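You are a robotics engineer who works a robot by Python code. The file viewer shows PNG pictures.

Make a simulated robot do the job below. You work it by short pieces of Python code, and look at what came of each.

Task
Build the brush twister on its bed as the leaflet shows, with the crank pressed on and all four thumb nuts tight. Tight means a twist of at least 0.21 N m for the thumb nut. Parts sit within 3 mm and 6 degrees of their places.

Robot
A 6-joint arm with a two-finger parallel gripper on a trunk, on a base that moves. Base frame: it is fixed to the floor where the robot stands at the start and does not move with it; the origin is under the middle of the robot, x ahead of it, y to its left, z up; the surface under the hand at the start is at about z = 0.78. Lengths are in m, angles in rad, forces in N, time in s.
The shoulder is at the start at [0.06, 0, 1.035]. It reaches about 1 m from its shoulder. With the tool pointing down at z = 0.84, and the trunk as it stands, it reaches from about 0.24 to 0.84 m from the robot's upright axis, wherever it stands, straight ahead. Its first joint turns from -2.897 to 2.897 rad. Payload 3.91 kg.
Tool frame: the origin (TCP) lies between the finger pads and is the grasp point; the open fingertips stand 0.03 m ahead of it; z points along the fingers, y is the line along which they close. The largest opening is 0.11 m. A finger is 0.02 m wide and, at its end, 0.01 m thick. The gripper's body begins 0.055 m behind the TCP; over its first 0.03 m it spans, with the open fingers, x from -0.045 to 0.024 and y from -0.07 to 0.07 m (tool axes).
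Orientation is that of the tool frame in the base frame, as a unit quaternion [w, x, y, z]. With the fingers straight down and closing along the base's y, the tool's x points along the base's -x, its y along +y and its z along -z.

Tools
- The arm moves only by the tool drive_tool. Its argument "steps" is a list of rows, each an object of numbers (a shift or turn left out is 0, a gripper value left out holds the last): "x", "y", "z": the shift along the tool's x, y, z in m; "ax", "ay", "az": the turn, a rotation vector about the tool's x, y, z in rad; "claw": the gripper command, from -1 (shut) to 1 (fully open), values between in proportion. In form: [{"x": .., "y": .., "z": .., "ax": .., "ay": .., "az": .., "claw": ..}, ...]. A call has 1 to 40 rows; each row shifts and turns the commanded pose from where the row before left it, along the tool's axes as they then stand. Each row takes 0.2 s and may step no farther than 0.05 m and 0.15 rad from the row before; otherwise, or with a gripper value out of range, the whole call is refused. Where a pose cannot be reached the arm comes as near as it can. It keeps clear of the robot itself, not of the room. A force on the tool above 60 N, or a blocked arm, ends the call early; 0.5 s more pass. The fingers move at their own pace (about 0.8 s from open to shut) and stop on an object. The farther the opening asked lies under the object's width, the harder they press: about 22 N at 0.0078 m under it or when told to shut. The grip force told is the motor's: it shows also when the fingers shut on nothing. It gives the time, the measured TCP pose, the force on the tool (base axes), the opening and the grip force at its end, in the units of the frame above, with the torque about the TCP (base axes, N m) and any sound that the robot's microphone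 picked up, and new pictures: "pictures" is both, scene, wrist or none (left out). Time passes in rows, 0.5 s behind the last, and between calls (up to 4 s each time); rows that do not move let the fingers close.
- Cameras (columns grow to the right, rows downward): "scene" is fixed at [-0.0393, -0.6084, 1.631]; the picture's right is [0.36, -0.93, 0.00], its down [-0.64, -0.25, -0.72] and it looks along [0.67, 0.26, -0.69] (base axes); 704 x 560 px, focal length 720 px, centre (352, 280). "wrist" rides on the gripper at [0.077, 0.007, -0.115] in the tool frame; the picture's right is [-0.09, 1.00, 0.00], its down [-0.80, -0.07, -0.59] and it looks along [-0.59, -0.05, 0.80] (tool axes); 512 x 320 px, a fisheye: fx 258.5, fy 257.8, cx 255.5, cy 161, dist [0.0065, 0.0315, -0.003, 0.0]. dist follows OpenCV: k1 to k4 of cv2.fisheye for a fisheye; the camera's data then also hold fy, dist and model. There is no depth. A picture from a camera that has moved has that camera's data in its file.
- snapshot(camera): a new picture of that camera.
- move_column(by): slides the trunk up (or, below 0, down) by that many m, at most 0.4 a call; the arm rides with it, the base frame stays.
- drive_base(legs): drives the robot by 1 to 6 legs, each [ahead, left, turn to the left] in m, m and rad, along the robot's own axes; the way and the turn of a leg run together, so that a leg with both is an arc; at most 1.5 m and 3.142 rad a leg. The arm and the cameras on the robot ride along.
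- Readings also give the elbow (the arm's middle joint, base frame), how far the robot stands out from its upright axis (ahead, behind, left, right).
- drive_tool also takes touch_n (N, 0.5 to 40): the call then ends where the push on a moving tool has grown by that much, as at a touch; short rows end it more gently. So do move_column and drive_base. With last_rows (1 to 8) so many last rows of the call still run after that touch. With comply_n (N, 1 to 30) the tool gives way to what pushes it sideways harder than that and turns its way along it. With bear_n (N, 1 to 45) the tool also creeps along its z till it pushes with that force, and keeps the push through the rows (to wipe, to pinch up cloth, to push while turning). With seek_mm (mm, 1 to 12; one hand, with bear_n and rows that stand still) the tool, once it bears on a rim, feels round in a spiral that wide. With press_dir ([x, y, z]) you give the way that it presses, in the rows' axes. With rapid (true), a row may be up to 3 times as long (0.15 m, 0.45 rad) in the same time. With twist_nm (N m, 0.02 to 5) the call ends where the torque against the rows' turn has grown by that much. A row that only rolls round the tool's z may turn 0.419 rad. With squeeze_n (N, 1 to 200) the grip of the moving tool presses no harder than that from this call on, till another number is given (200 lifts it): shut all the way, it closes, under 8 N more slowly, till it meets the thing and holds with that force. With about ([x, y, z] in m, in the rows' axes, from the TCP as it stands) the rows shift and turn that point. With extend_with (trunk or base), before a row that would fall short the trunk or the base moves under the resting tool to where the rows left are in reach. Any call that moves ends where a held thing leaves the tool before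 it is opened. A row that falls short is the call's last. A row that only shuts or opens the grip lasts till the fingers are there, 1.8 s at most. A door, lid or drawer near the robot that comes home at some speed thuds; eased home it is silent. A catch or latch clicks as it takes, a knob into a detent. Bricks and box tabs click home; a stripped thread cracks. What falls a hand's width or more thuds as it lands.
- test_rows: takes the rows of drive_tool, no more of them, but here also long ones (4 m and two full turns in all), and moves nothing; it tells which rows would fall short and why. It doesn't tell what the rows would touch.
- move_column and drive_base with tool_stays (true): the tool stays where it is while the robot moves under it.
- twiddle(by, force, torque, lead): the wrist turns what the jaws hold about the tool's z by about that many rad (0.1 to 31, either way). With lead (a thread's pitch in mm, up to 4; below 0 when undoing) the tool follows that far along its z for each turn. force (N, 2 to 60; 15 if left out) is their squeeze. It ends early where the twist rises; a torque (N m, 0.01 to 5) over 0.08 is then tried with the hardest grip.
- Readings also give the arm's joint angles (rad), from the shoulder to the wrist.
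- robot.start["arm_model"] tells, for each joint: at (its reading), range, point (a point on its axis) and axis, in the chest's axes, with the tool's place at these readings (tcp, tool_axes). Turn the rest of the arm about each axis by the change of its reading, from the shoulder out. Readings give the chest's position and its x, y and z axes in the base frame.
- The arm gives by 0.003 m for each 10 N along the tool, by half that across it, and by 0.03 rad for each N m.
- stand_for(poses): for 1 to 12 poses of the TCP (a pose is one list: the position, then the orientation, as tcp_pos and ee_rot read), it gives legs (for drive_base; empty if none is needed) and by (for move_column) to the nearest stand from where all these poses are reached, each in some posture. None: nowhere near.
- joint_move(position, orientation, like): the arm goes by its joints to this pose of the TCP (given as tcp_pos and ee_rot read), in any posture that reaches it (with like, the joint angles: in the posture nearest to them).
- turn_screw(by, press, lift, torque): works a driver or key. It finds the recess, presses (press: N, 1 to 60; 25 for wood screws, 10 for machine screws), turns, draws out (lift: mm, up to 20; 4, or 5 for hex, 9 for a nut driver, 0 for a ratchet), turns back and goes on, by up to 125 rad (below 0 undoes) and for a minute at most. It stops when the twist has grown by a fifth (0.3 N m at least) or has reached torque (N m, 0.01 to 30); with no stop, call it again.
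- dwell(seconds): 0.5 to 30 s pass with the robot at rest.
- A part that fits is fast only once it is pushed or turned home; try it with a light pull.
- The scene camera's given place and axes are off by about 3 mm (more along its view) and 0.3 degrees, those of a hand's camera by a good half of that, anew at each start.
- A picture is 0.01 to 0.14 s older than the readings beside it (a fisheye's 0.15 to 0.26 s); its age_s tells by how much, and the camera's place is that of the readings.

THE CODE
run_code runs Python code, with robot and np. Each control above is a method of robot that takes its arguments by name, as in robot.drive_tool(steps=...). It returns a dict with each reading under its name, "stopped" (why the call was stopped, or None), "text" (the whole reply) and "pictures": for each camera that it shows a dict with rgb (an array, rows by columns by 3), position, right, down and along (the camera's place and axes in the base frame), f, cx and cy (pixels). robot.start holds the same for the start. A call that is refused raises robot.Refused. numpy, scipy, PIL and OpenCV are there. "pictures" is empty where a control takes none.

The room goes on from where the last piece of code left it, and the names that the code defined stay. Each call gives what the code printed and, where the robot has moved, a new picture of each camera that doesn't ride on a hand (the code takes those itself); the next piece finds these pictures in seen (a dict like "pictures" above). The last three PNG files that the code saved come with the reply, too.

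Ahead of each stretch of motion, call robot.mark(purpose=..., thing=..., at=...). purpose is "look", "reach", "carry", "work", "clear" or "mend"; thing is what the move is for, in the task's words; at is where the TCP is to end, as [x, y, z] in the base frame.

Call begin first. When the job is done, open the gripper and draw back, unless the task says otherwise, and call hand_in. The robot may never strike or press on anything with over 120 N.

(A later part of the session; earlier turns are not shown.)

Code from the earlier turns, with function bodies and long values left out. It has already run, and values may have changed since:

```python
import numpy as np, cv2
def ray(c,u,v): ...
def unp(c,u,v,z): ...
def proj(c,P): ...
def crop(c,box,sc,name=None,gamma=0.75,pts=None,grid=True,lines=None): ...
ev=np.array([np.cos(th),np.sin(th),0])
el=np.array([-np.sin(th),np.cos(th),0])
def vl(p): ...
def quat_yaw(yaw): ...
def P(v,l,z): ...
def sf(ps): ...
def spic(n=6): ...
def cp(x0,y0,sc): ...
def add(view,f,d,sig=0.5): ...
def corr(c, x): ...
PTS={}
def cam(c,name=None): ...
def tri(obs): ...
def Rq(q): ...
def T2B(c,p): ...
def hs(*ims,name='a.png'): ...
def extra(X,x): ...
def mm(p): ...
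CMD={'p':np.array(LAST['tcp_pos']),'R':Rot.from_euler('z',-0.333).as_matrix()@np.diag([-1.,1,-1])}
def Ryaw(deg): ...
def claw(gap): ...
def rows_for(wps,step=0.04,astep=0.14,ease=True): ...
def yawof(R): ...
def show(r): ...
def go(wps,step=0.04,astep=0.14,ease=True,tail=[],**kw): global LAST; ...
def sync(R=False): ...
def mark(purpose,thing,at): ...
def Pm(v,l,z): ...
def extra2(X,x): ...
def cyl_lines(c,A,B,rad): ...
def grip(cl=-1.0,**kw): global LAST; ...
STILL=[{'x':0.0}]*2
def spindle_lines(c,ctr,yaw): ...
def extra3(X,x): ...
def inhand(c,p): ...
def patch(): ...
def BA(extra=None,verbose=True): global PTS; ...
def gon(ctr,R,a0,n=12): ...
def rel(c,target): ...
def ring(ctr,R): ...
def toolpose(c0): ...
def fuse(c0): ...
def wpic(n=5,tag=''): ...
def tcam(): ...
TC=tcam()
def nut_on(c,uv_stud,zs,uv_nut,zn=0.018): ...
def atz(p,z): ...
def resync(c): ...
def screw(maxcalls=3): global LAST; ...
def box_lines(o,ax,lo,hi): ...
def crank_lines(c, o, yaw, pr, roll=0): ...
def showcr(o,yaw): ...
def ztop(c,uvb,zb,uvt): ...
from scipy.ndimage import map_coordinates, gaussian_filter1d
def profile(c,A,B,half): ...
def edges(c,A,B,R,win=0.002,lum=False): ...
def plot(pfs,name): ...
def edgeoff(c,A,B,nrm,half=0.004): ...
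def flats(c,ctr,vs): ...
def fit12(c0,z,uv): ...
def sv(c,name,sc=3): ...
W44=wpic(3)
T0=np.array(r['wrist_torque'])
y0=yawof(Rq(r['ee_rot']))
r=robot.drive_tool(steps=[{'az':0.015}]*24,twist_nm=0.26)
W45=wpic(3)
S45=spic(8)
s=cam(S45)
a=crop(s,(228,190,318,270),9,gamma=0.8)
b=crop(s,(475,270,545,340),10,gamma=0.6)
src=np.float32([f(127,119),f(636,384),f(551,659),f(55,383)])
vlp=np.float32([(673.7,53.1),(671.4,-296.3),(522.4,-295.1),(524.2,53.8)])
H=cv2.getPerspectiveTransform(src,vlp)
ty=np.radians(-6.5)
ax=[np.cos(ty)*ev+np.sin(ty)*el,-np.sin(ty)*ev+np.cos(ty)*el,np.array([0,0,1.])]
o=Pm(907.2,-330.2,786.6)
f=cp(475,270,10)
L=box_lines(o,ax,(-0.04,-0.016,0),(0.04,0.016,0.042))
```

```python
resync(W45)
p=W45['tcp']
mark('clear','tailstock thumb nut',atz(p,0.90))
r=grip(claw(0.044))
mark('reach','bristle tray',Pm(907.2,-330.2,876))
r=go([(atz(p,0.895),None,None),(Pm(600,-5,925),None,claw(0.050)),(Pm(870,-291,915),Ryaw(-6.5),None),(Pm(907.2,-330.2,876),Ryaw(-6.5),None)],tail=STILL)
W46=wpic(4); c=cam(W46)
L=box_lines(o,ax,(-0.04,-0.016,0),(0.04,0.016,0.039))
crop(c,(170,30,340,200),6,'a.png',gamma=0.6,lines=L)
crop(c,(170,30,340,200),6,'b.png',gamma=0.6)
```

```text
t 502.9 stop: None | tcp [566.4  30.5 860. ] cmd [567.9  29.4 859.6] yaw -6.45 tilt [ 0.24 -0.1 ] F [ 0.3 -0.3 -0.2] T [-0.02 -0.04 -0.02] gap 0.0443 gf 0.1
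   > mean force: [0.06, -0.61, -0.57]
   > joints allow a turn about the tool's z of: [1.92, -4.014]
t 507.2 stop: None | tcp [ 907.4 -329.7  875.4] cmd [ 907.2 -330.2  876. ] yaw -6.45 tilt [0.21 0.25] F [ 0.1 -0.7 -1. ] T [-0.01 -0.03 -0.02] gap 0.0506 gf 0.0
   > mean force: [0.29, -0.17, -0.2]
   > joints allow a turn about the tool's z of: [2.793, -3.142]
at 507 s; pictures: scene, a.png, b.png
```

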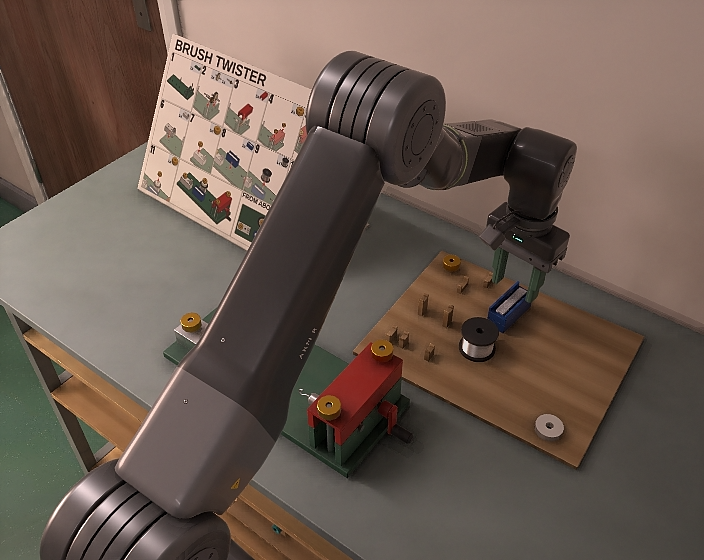

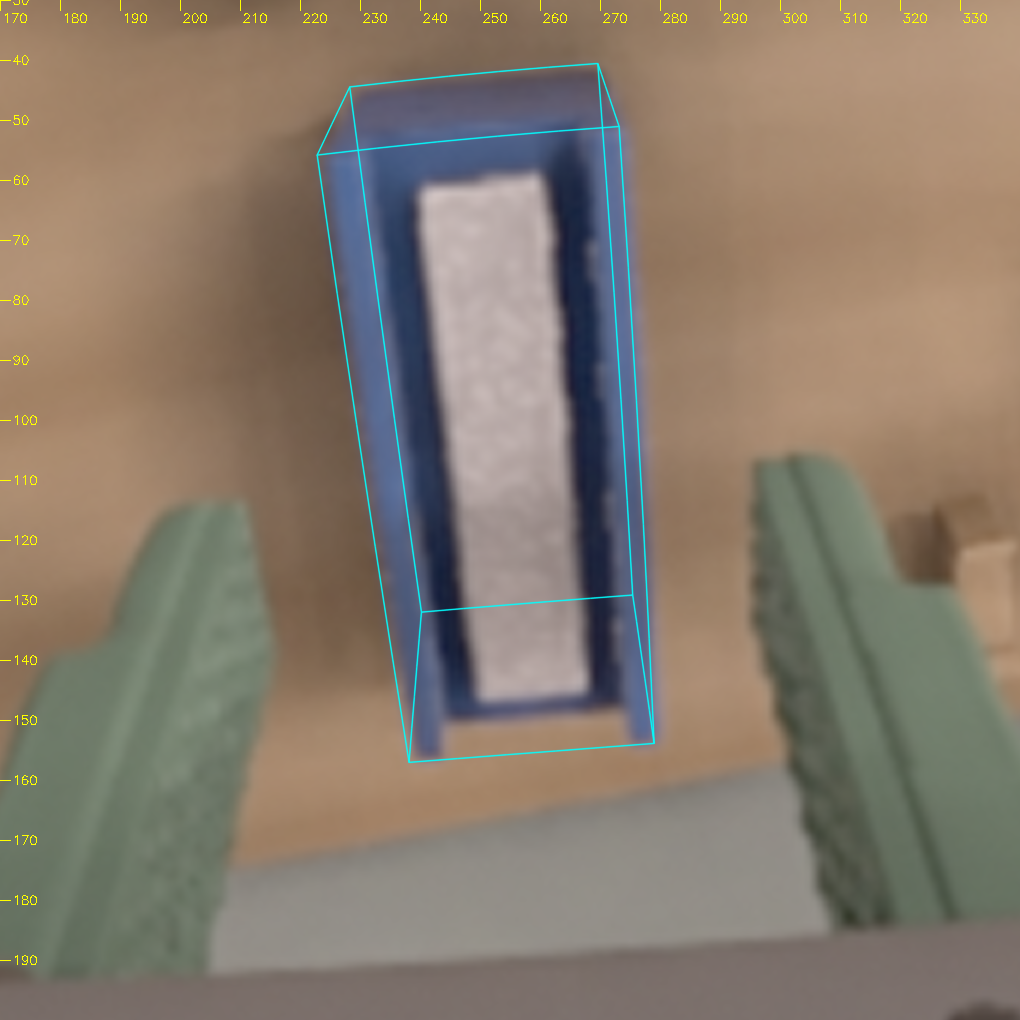

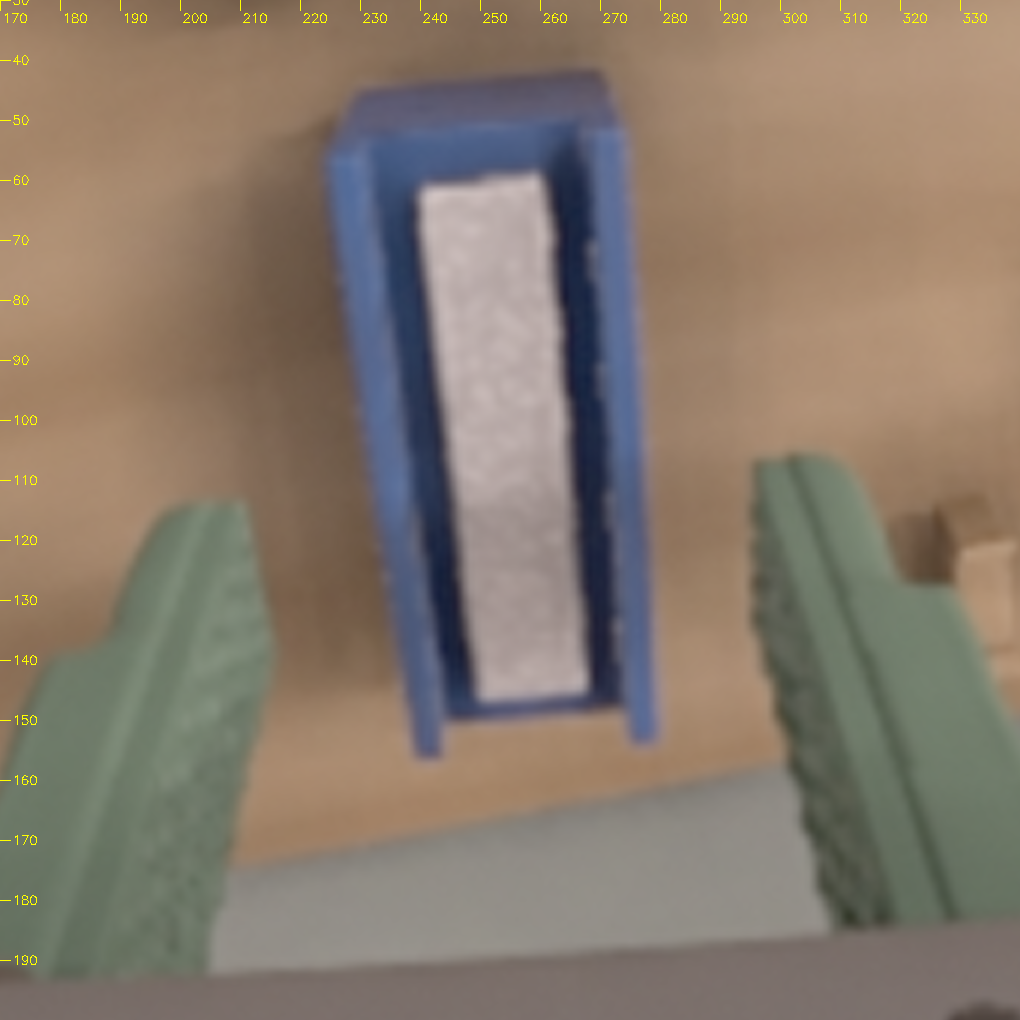

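```python
f=cp(170,30,6)
st=[unp(c,*f(*p),0.8209) for p in [(419,185),(542,173),(588,692),(478,702)]]
print([mm(x) for x in st]); ctr=np.mean(st,0); d=(st[2]+st[3]-st[0]-st[1])/2
print(mm(ctr),np.degrees(np.arctan2(d@el,d@ev)),np.linalg.norm(d))
for z in (0.824,0.8256,0.827):
    w=[unp(c,*f(*p),z) for p in [(328,152),(624,126),(659,742),(415,759)]]; d2=(w[2]+w[3]-w[0]-w[1])/2
    print(z,mm(np.mean(w,0)),np.degrees(np.arctan2(d2@el,d2@ev)),np.linalg.norm(d2),np.linalg.norm(w[0]-w[1]),np.linalg.norm(w[2]-w[3]))
print([mm(unp(c,*f(*p),0.7866)) for p in [(357,92),(601,70)]])
print(mm(W46['tcp']),yawof(Rq(W46['q'])))
```

```text
[array([ 872.6, -332.2,  820.9]), array([ 874. , -318.8,  820.9]), array([ 942.3, -326.1,  820.9]), array([ 940.9, -340.5,  820.9])]
[ 907.4 -329.4  820.9] -6.491560237054827 0.06873282521389129
0.824 [ 907.9 -329.5  824. ] -6.5731313136033584 0.08059376029841869 0.03163508253293744 0.03211796305320129
0.8256 [ 907.2 -329.3  825.6] -6.57313131360326 0.07981540344885432 0.03132955784858395 0.03180777481475756
0.827 [ 906.5 -329.2  827. ] -6.573131313603301 0.07913434120548545 0.031062223749774447 0.031536360106119446
[array([ 866.6, -340.8,  786.6]), array([ 870.3, -309.5,  786.6])]
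[ 907.1 -330.1  876.6] -6.531771787407308
at 507 s; pictures: none, as the robot has not moved
```

```python
tgt=rel(W46,Pm(907.3,-329.4,832.3))
mark('reach','bristle tray',tgt)
r=go([(tgt,Ryaw(-6.5),claw(0.044))],step=0.025)
r=grip(); 
W47=wpic(4); c=cam(W47); print(mm(W47['tcp']))
crop(c,(170,30,340,200),6,'b.png',gamma=0.6)
```

```text
t 508.2 stop: None | tcp [ 908.1 -329.   831.9] cmd [ 907.4 -329.5  831.7] yaw -6.45 tilt [0.1  0.24] F [-0.3 -1.1 -0.5] T [-0.    0.01  0.03] gap 0.0445 gf 0.0
   > joints allow a turn about the tool's z of: [2.793, -3.142]
t 509.2 stop: None | tcp [ 908.5 -329.1  832.4] cmd [ 907.4 -329.5  831.7] yaw -6.56 tilt [0.11 0.12] F [0.6 0.1 0.6] T [ 0.02 -0.03  0.01] gap 0.0318 gf 21.7
   > mean force: [-0.16, -0.07, 0.11]
   > joints allow a turn about the tool's z of: [2.793, -3.142]
[ 908.1 -328.4  832.6]
at 509 s; pictures: scene, b.png
```

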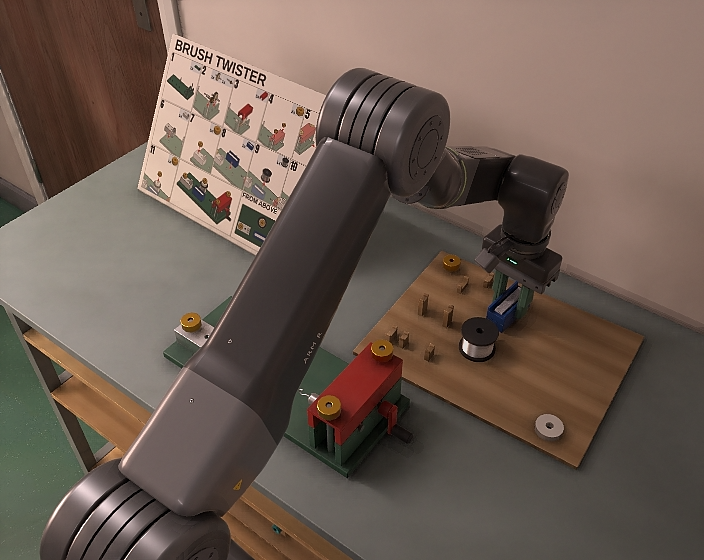

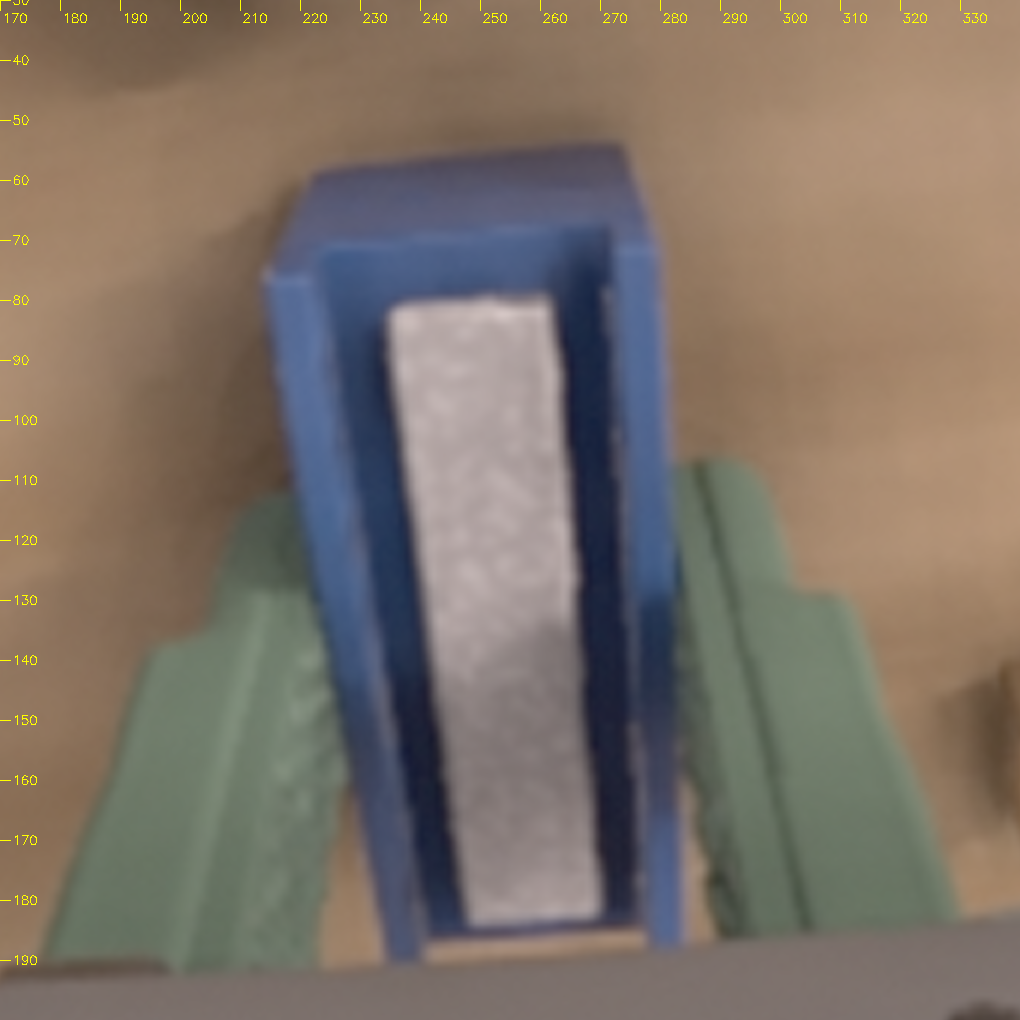

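```python
zt=W47['tcp'][2]
st=[unp(TC,*f(*p),zt-0.8209) for p in [(389,307),(552,294),(603,917),(469,927)]]
print((np.array(st)*1e3).round(2),(np.mean(st,0)*1e3).round(2)); d=(st[0]+st[1]-st[2]-st[3])/2; print(np.degrees(np.arctan2(d[1],d[0])),np.linalg.norm(d))
print([(unp(TC,*f(*p),zt-0.7866)*1e3).round(2) for p in [(313,175),(622,143)]],[(unp(TC,*f(*p),zt-0.8256)*1e3).round(2) for p in [(264,273),(659,241)]])
mark('carry','bristle tray',Pm(568,-94.8,839.5))
r=go([(atz(CMD['p'],0.885),None,None),(Pm(860,-285,930),Ryaw(-18),None),(Pm(630,-140,935),Ryaw(-84),None),(Pm(569,-112,895),Ryaw(-90.35),None)],tail=STILL)
W48=wpic(4); c=cam(W48); print(mm(W48['tcp']))
crop(c,(150,0,360,200),5,'b.png',gamma=0.6,pts=[PTS['p2'],PTS['p3'],PTS['sS']])
sv(W48,'w.png',2.5)
```

```text
[[ 34.73  -6.55  11.73]
 [ 34.59   7.14  11.73]
 [-34.49   7.42  11.73]
 [-34.61  -7.07  11.73]] [ 0.05  0.23 11.73]
0.09969701846285191 0.06920770677299455
[array([ 38.92, -16.42,  46.03]), array([39.29, 15.56, 46.03])] [array([ 40.36, -15.7 ,   7.03]), array([40.  , 15.97,  7.03])]
t 513.5 stop: None | tcp [ 568.  -114.3  895.1] cmd [ 569. -112.  895.] yaw -90.44 tilt [-0.09  0.07] F [ 0.2 -0.3 -0.8] T [ 0.02 -0.01  0.05] gap 0.0318 gf 21.7
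   > mean force: [0.12, -0.03, -0.81]
   > joints allow a turn about the tool's z of: [0.698, -5.236]
[ 568.6 -114.3  894.9]
at 514 s; pictures: scene, b.png, w.png
```

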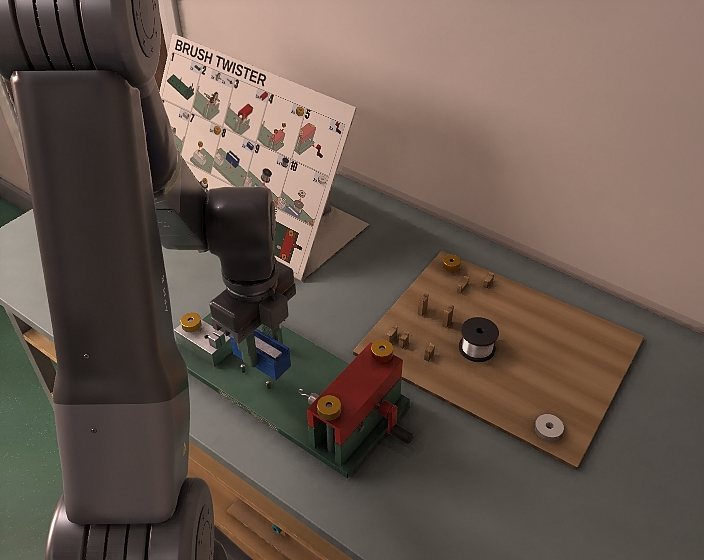

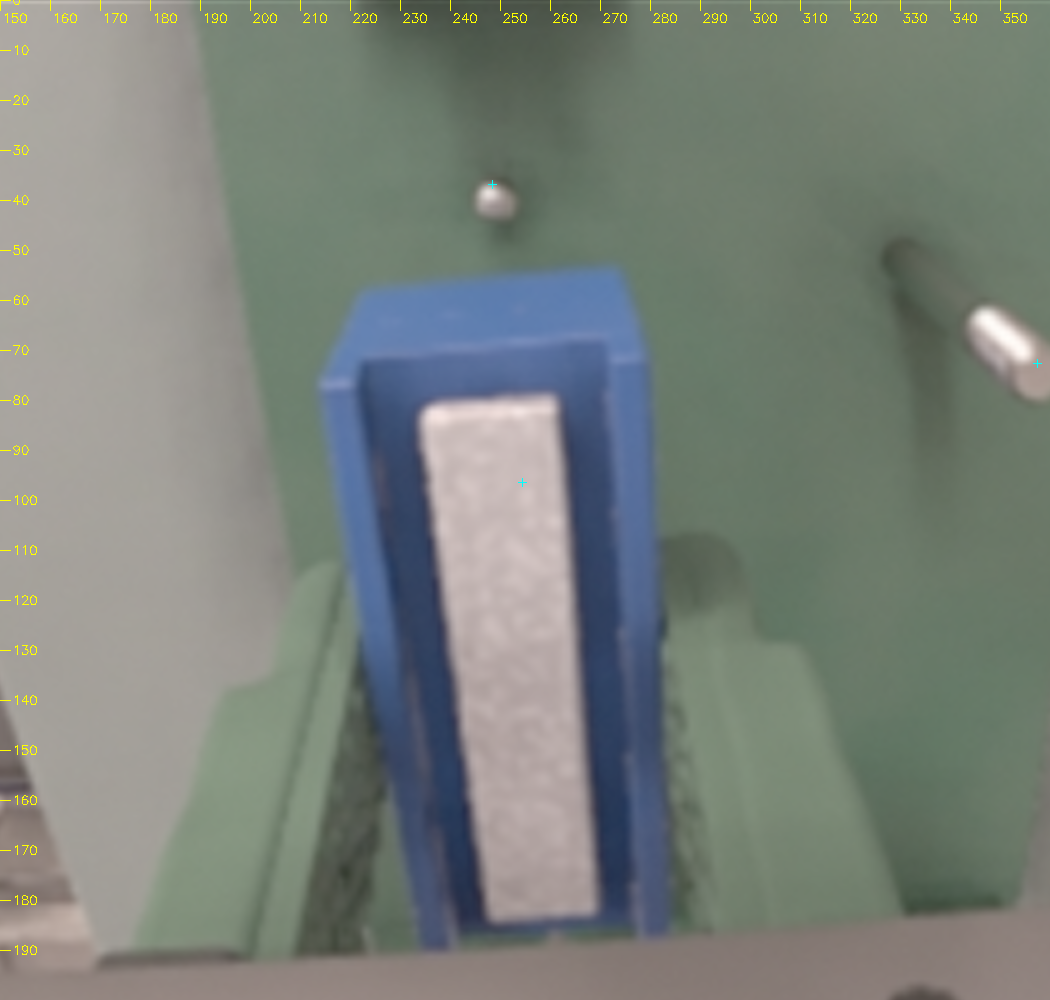

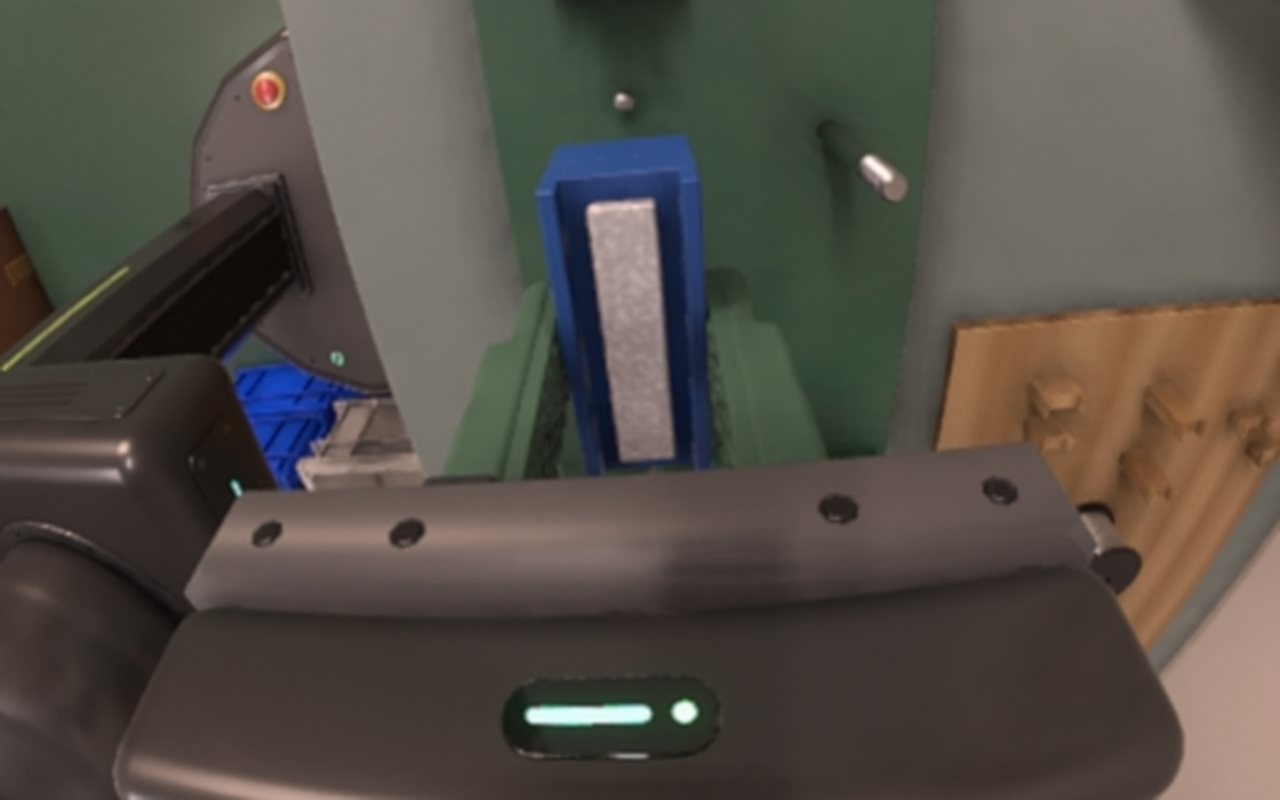

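```python
f=cp(150,0,5)
p2m=unp(c,*f(496,200),0.8055); sSm=unp(c,893/2.5-0.3,187/2.5-0.3,0.8596); print(mm(p2m),mm(sSm))
print('bed front edge',[mm(unp(c,*f(*p),0.7936)) for p in [(199,5),(245,290),(292,570)]])
by=np.radians(-0.35); lb=-np.sin(by)*ev+np.cos(by)*el
ctr=p2m-0.025*lb
tgt=rel(W48,ctr); 
print(mm(tgt))
mark('carry','bristle tray',atz(tgt,0.8395))
r=go([(atz(tgt,0.870),None,None),(atz(tgt,0.858),None,None)],step=0.02)
r=go([(atz(tgt,0.836),None,None)],step=0.004,touch_n=4,ease=False)
W49=wpic(4); c=cam(W49); print(mm(W49['tcp']))
crop(c,(150,0,360,200),5,'b.png',gamma=0.6)
```

```text
[568.5 -72.4 805.5] [634.6 -87.6 859.6]
bed front edge [array([524.9, -35.6, 793.6]), array([524.4, -84.5, 793.6]), array([ 523.1, -138.3,  793.6])]
[568.7 -95.1 805.6]
t 514.9 stop: None | tcp [568.3 -96.6 857.3] cmd [568.7 -95.1 858. ] yaw -90.44 tilt [-0.09  0.07] F [-0.1 -0.5 -0.8] T [-0.02 -0.01  0.01] gap 0.0318 gf 22.5
   > joints allow a turn about the tool's z of: [0.698, -5.236]
t 516.8 stop: stopped in row 6: the force on the tool changed by as much as was asked; the commanded pose now lies on the row's line, as far along as the tool got | tcp [569.1 -96.3 839.2] cmd [568.7 -95.1 836. ] yaw -90.44 tilt [-0.09  0.07] F [ 0.4  0.  -1.9] T [-0.02 -0.01 -0.01] gap 0.0318 gf 22.1
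   > joints allow a turn about the tool's z of: [0.698, -5.236]
   > stopped in row 6: the force on the tool changed by as much as was asked; the commanded pose now lies on the row's line, as far along as the tool got
[569.4 -96.  839.9]
at 517 s; pictures: scene, b.png
```

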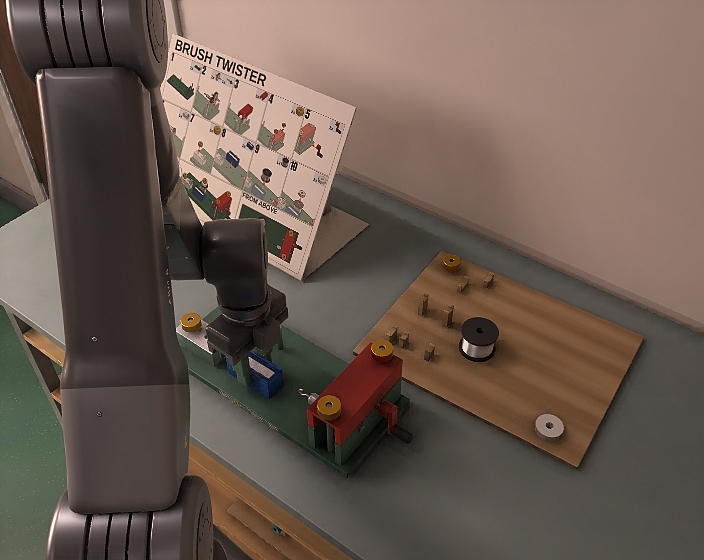

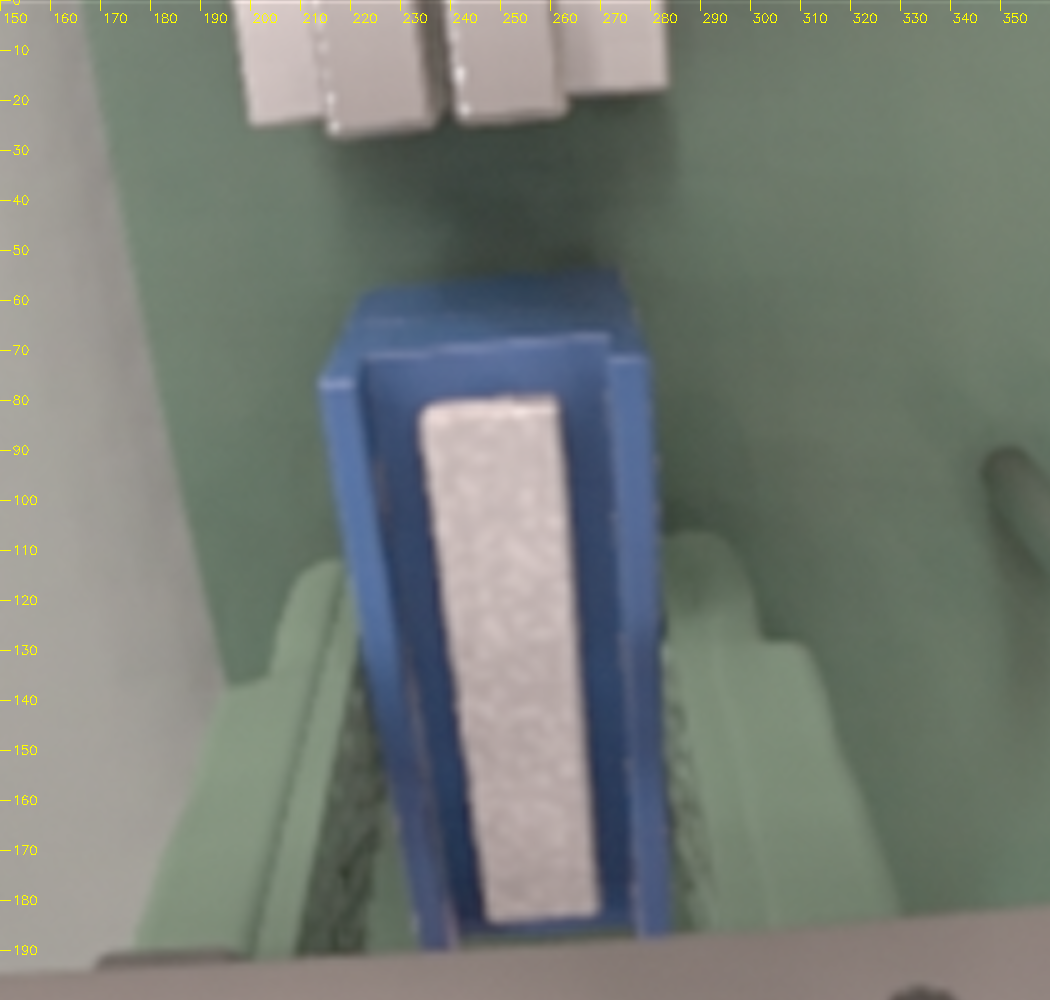

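```python
S49=spic(4); s=cam(S49)
L=[ring(Pm(816.4,-323.5,827.7),0.026),ring(Pm(816.4,-323.5,786.6),0.026)]
for sg in (1,-1):
    L+=box_lines(Pm(816.4,-323.5,806),[ev,el*sg,np.array([0,0,1.])],(-0.01,0.032,0),(0.01,0.044,0.03))
a=crop(s,(405,270,525,380),8,'a.png',gamma=0.7,lines=L)
sv(W46,'w.png',2.5)
```

```text
at 517 s; pictures: a.png, w.png
```

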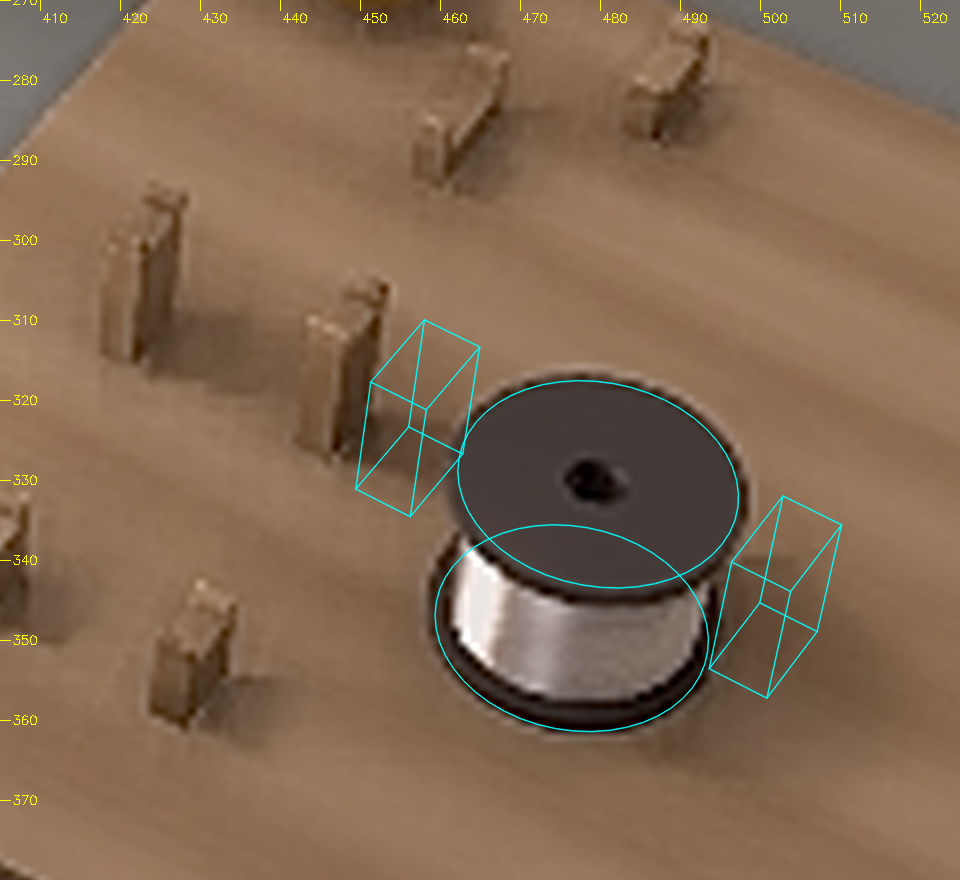

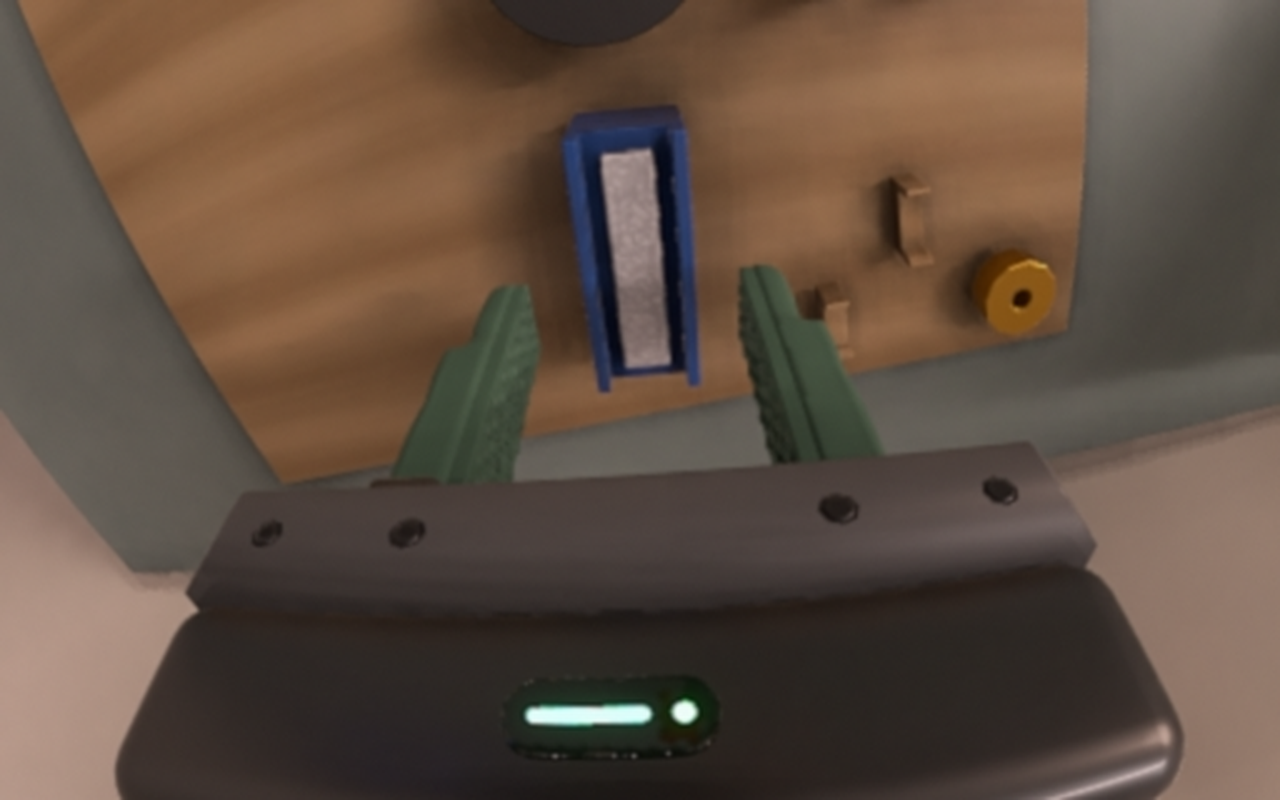

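```python
print(mm(unp(s,447,327.8,0.7866)),mm(unp(s,441.7,325,0.7866)))
CMD['p']=atz(CMD['p'],0.8395)
p=CMD['p'].copy()
mark('clear','bristle tray',atz(p,0.90))
r=grip(claw(0.046))
mark('reach','spool',Pm(816.4,-323.5,878))
r=go([(atz(p,0.895),None,None),(Pm(610,-115,935),Ryaw(-84),claw(0.072)),(Pm(780,-275,925),Ryaw(-50),None),(Pm(816.4,-323.5,878),Ryaw(-45),None)],tail=STILL)
W50=wpic(4); c=cam(W50); print(mm(W50['tcp']))
crop(c,(170,20,340,190),6,'a.png',gamma=0.55,lines=[ring(Pm(816.4,-323.5,827.7),0.0275),ring(Pm(816.4,-323.5,827.7),0.005)])
```

```text
[ 826.3 -265.4  786.6] [ 826.5 -255.6  786.6]
t 517.6 stop: None | tcp [568.  -94.9 838.3] cmd [568.7 -95.1 839.5] yaw -90.44 tilt [-0.16 -0.02] F [-0.9  0.1 -0.1] T [ 0.01  0.   -0.02] gap 0.0458 gf 0.0
   > mean force: [0.14, -0.24, 0.22]
   > joints allow a turn about the tool's z of: [0.698, -5.236]
t 521.5 stop: None | tcp [ 817.6 -323.9  875.8] cmd [ 816.4 -323.5  878. ] yaw -45.10 tilt [-0.02  0.36] F [0.1 0.1 0.2] T [-0.01 -0.02  0.  ] gap 0.0718 gf 0.1
   > mean force: [0.05, 0.04, -0.07]
   > joints allow a turn about the tool's z of: [2.094, -3.84]
[ 817.6 -324.9  876.2]
at 521 s; pictures: scene, a.png
```

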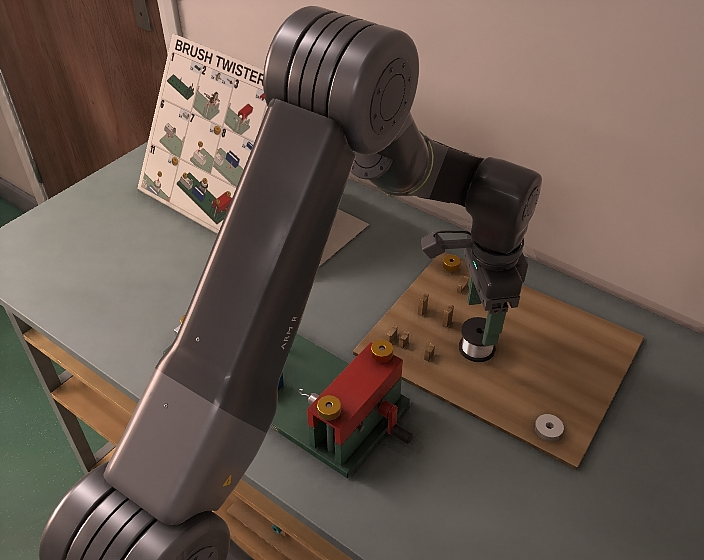

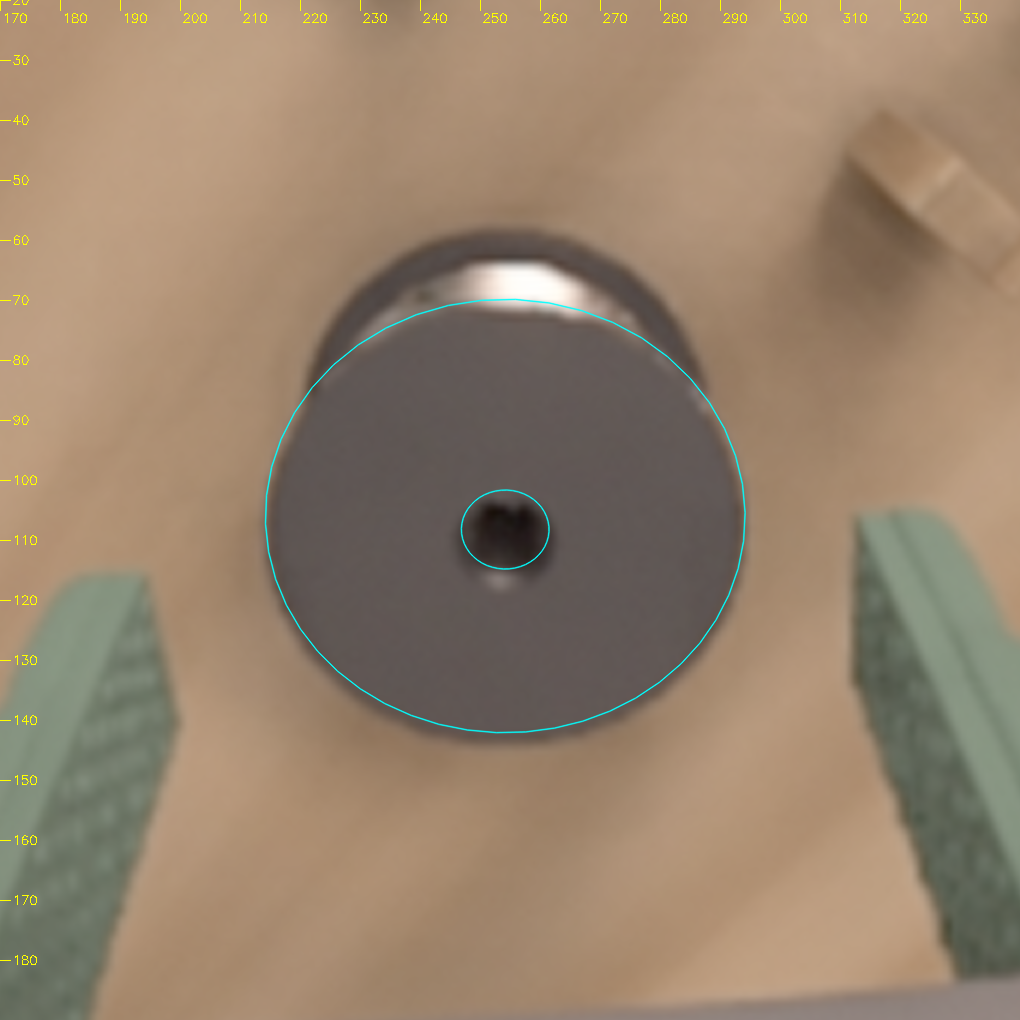

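```python
def circ(c,ctr,z,r0,r1,angs=None,sign=1):
    im=c['rgb'].sum(-1); an=np.radians(np.arange(0,360,3) if angs is None else angs); rr=np.arange(r0,r1,0.00005)
    ctr=np.array(ctr,float); ctr[2]=z
    U=np.stack([np.cos(an),np.sin(an),0*an],1)
    for it in range(2):
        Pq=ctr+rr[None,:,None]*U[:,None,:]; q=proj(c,Pq)
        pf=map_coordinates(im,[q[...,1],q[...,0]],order=3); g=sign*gaussian_filter1d(pf,6,axis=1,order=1); R=rr[g.argmax(1)]
        A=np.stack([np.ones_like(an),np.cos(an),np.sin(an)],1); w=np.ones_like(an)
        for j in range(8):
            k=np.linalg.lstsq(A*w[:,None],R*w,rcond=None)[0]; e=R-A@k; w=1/np.sqrt(1+(e/0.0002)**2)
        ctr=ctr+np.array([k[1],k[2],0])
    return ctr,k[0],np.median(np.abs(e))
ctr,R_,e=circ(c,Pm(817,-324.3,827.7),0.8277,0.024,0.031); print(mm(ctr),R_,e)
tgt=rel(W50,atz(ctr,0.835)); print(mm(tgt))
mark('reach','spool',tgt)
r=go([(tgt,None,claw(0.066))],step=0.025)
r=grip()
W51=wpic(4); c=cam(W51); print(mm(W51['tcp']))
crop(c,(170,30,340,200),6,'a.png',gamma=0.55)
```

```text
[ 817.3 -324.7  827.7] 0.027898715421194462 0.00016426491744771753
[ 816.1 -323.3  836.8]
t 522.7 stop: None | tcp [ 816.4 -323.1  835.6] cmd [ 816.1 -323.3  836.8] yaw -45.10 tilt [-0.16  0.28] F [0.4 0.  1.2] T [ 0.01  0.   -0.02] gap 0.0658 gf 0.3
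   > joints allow a turn about the tool's z of: [2.094, -3.84]
t 523.9 stop: None | tcp [ 816.2 -323.9  835.7] cmd [ 816.1 -323.3  836.8] yaw -45.16 tilt [-0.16  0.28] F [-0.6  0.3 -0.3] T [-0.05 -0.02  0.03] gap 0.0538 gf 22.1
   > mean force: [-0.03, 0.03, 0.32]
   > joints allow a turn about the tool's z of: [2.094, -3.84]
[ 816.6 -324.2  836.1]
at 524 s; pictures: scene, a.png
```

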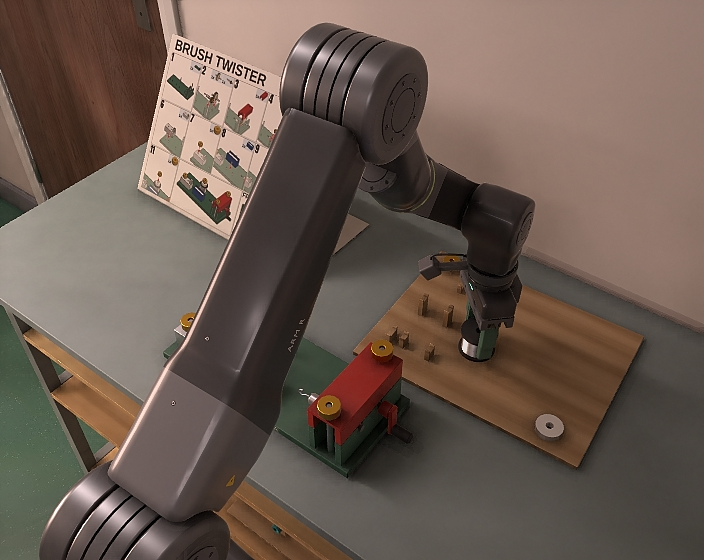

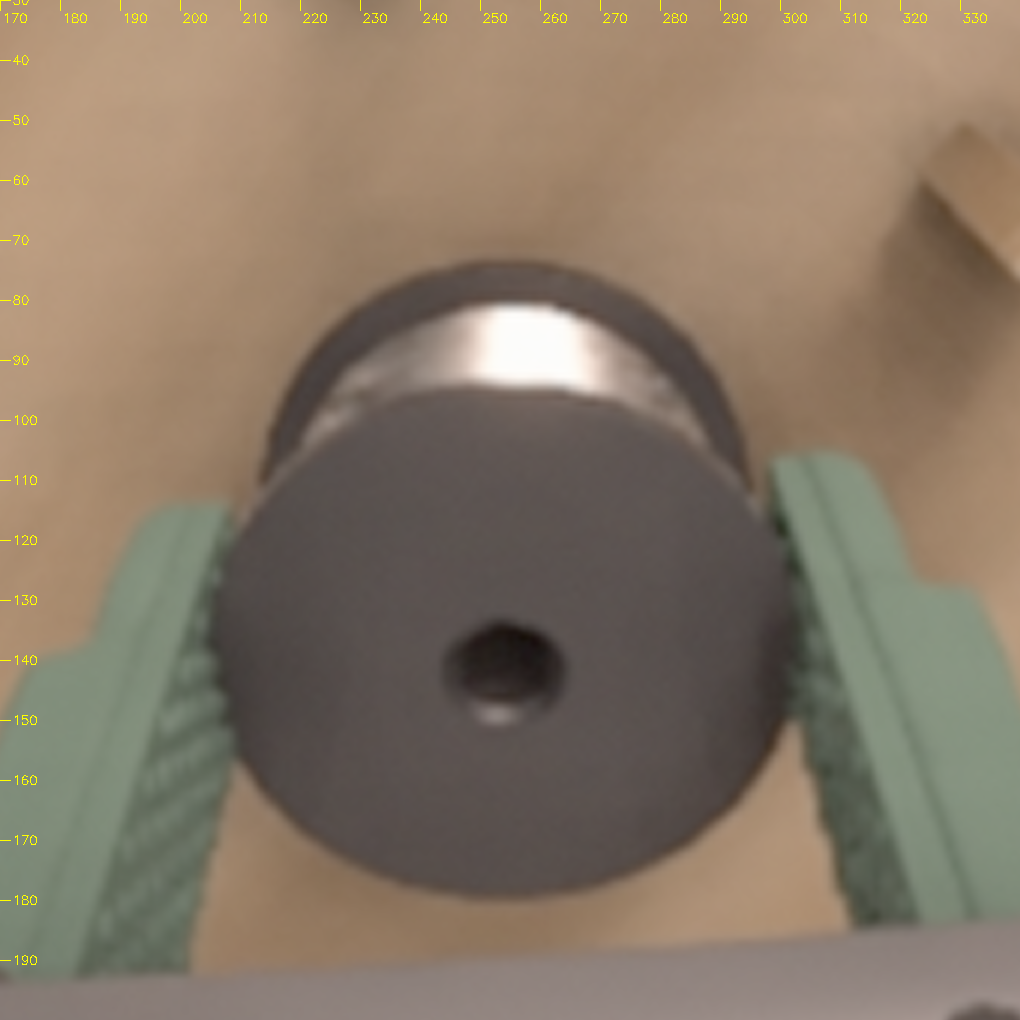

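```python
zt=W51['tcp'][2]-0.8277; print(zt,(unp(TC,254.1,142.2,zt)*1e3).round(2))
mark('carry','spool',Pm(634.9,-86.3,843))
r=go([(atz(CMD['p'],0.885),None,None),(Pm(785,-270,925),None,None),(Pm(654.7,-106.1,923),None,None)],tail=STILL)
W52=wpic(5); c=cam(W52); print(mm(W52['tcp']))
crop(c,(170,20,340,190),6,'a.png',gamma=0.55,pts=[PTS['sS'],atz(PTS['sS'],0.7936)])
sv(W52,'w.png',2.5)
```

```text
0.008365733099107042 [-0.57 -0.05  8.37]
t 527.2 stop: None | tcp [ 654.4 -106.6  922.9] cmd [ 654.7 -106.1  923. ] yaw -45.10 tilt [-0.27  0.31] F [ 0.6 -0.3 -2.3] T [ 0.01  0.   -0.02] gap 0.0538 gf 22.3
   > mean force: [-0.11, -0.13, -2.67]
   > joints allow a turn about the tool's z of: [1.571, -4.189]
[ 654.9 -106.6  923. ]
at 527 s; pictures: scene, a.png, w.png
```

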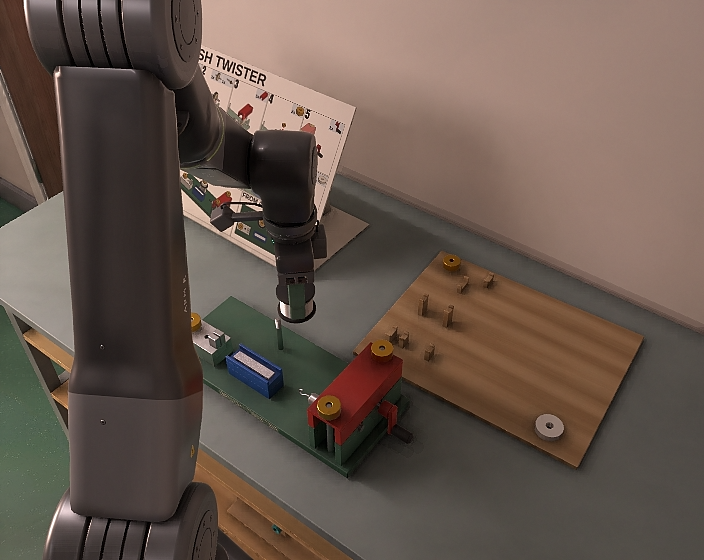

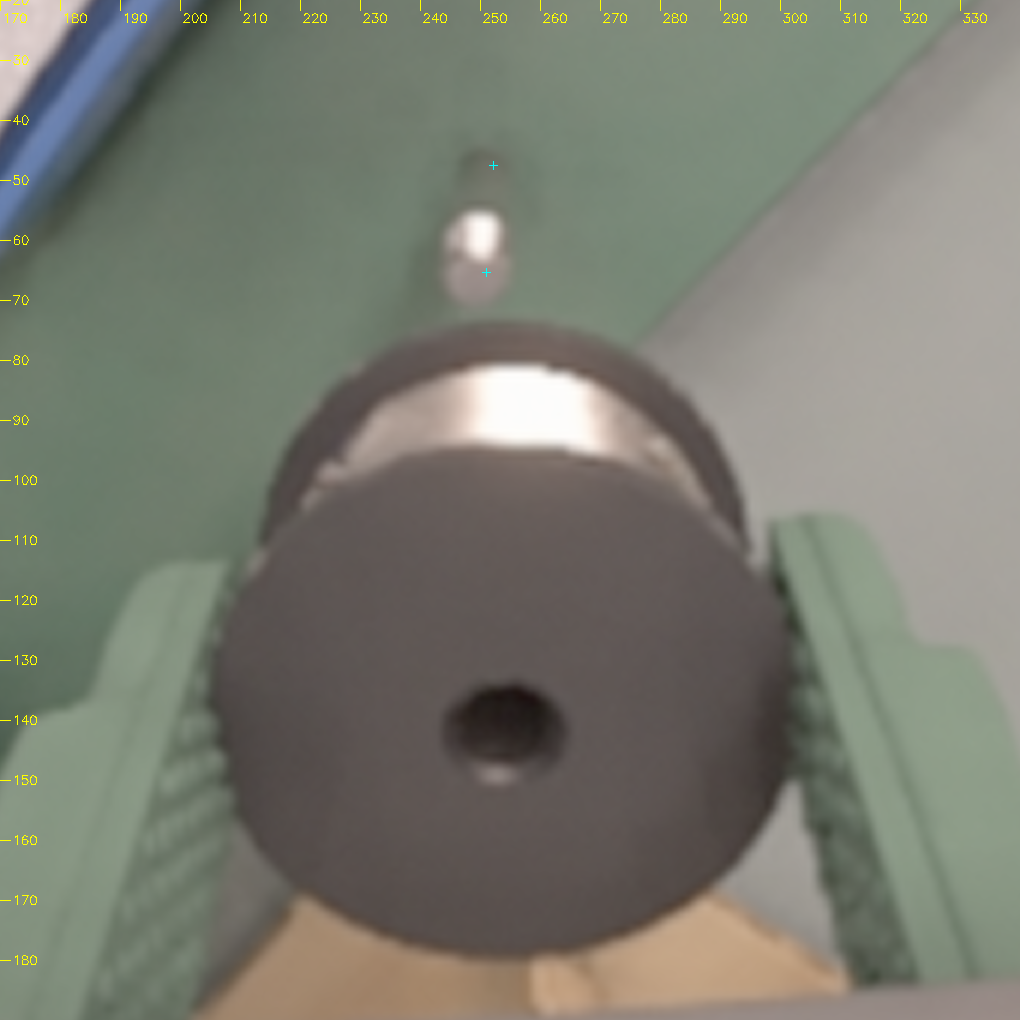

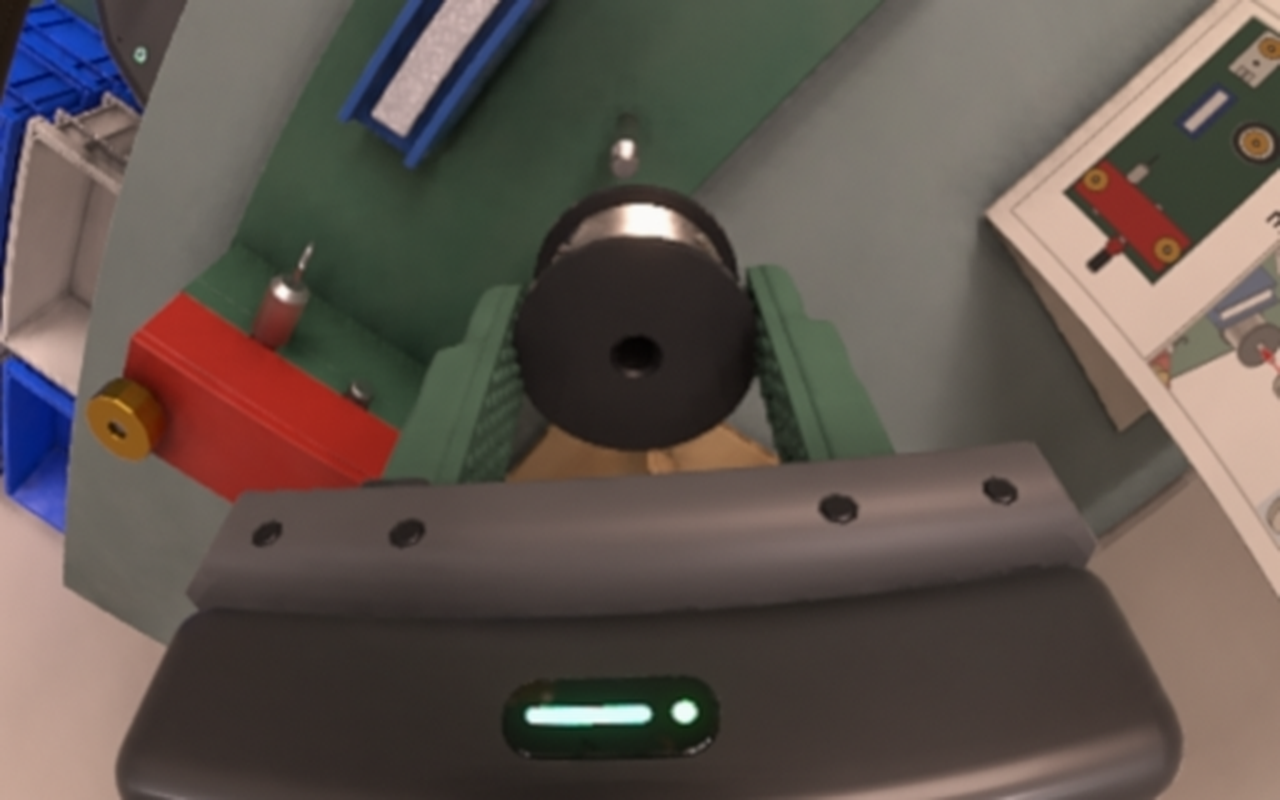

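```python
tc=dict(TC); tc['rgb']=W52['rgb']
ct,R_,e=circ(tc,[0,0,0],zt,0.025,0.031,angs=np.r_[-50:50:2,135:225:2]); print('top',(ct*1e3).round(2),R_,e)
cb,R_,e=circ(tc,[0,0,0],zt+0.0411,0.025,0.031,angs=np.arange(-75,76,2)); print('bot',(cb*1e3).round(2),R_,e)
tc['rgb']=W51['rgb']; cb1,R_,e=circ(tc,[0,0,0],zt+0.0411,0.025,0.031,angs=np.arange(-75,76,2)); print('bot at pick',(cb1*1e3).round(2),R_,e)
f=cp(170,20,6)
st=unp(c,*f(476,275),0.8596); print(mm(st), mm(T2B(W52,cb1)), mm(T2B(W52,ct)))
```

```text
top [ 0.06 -0.17  8.37] 0.02835762199603162 0.00015074416507835156
bot [-1.27 -0.22 49.47] 0.027772663535807034 0.00013058703213035712
bot at pick [-1.1  -0.22 49.47] 0.027741379211983667 6.776087842141378e-05
[634.2 -87.3 859.6] [ 655.3 -107.4  873.6] [ 654.7 -106.7  914.7]
at 527 s; pictures: none, as the robot has not moved
```

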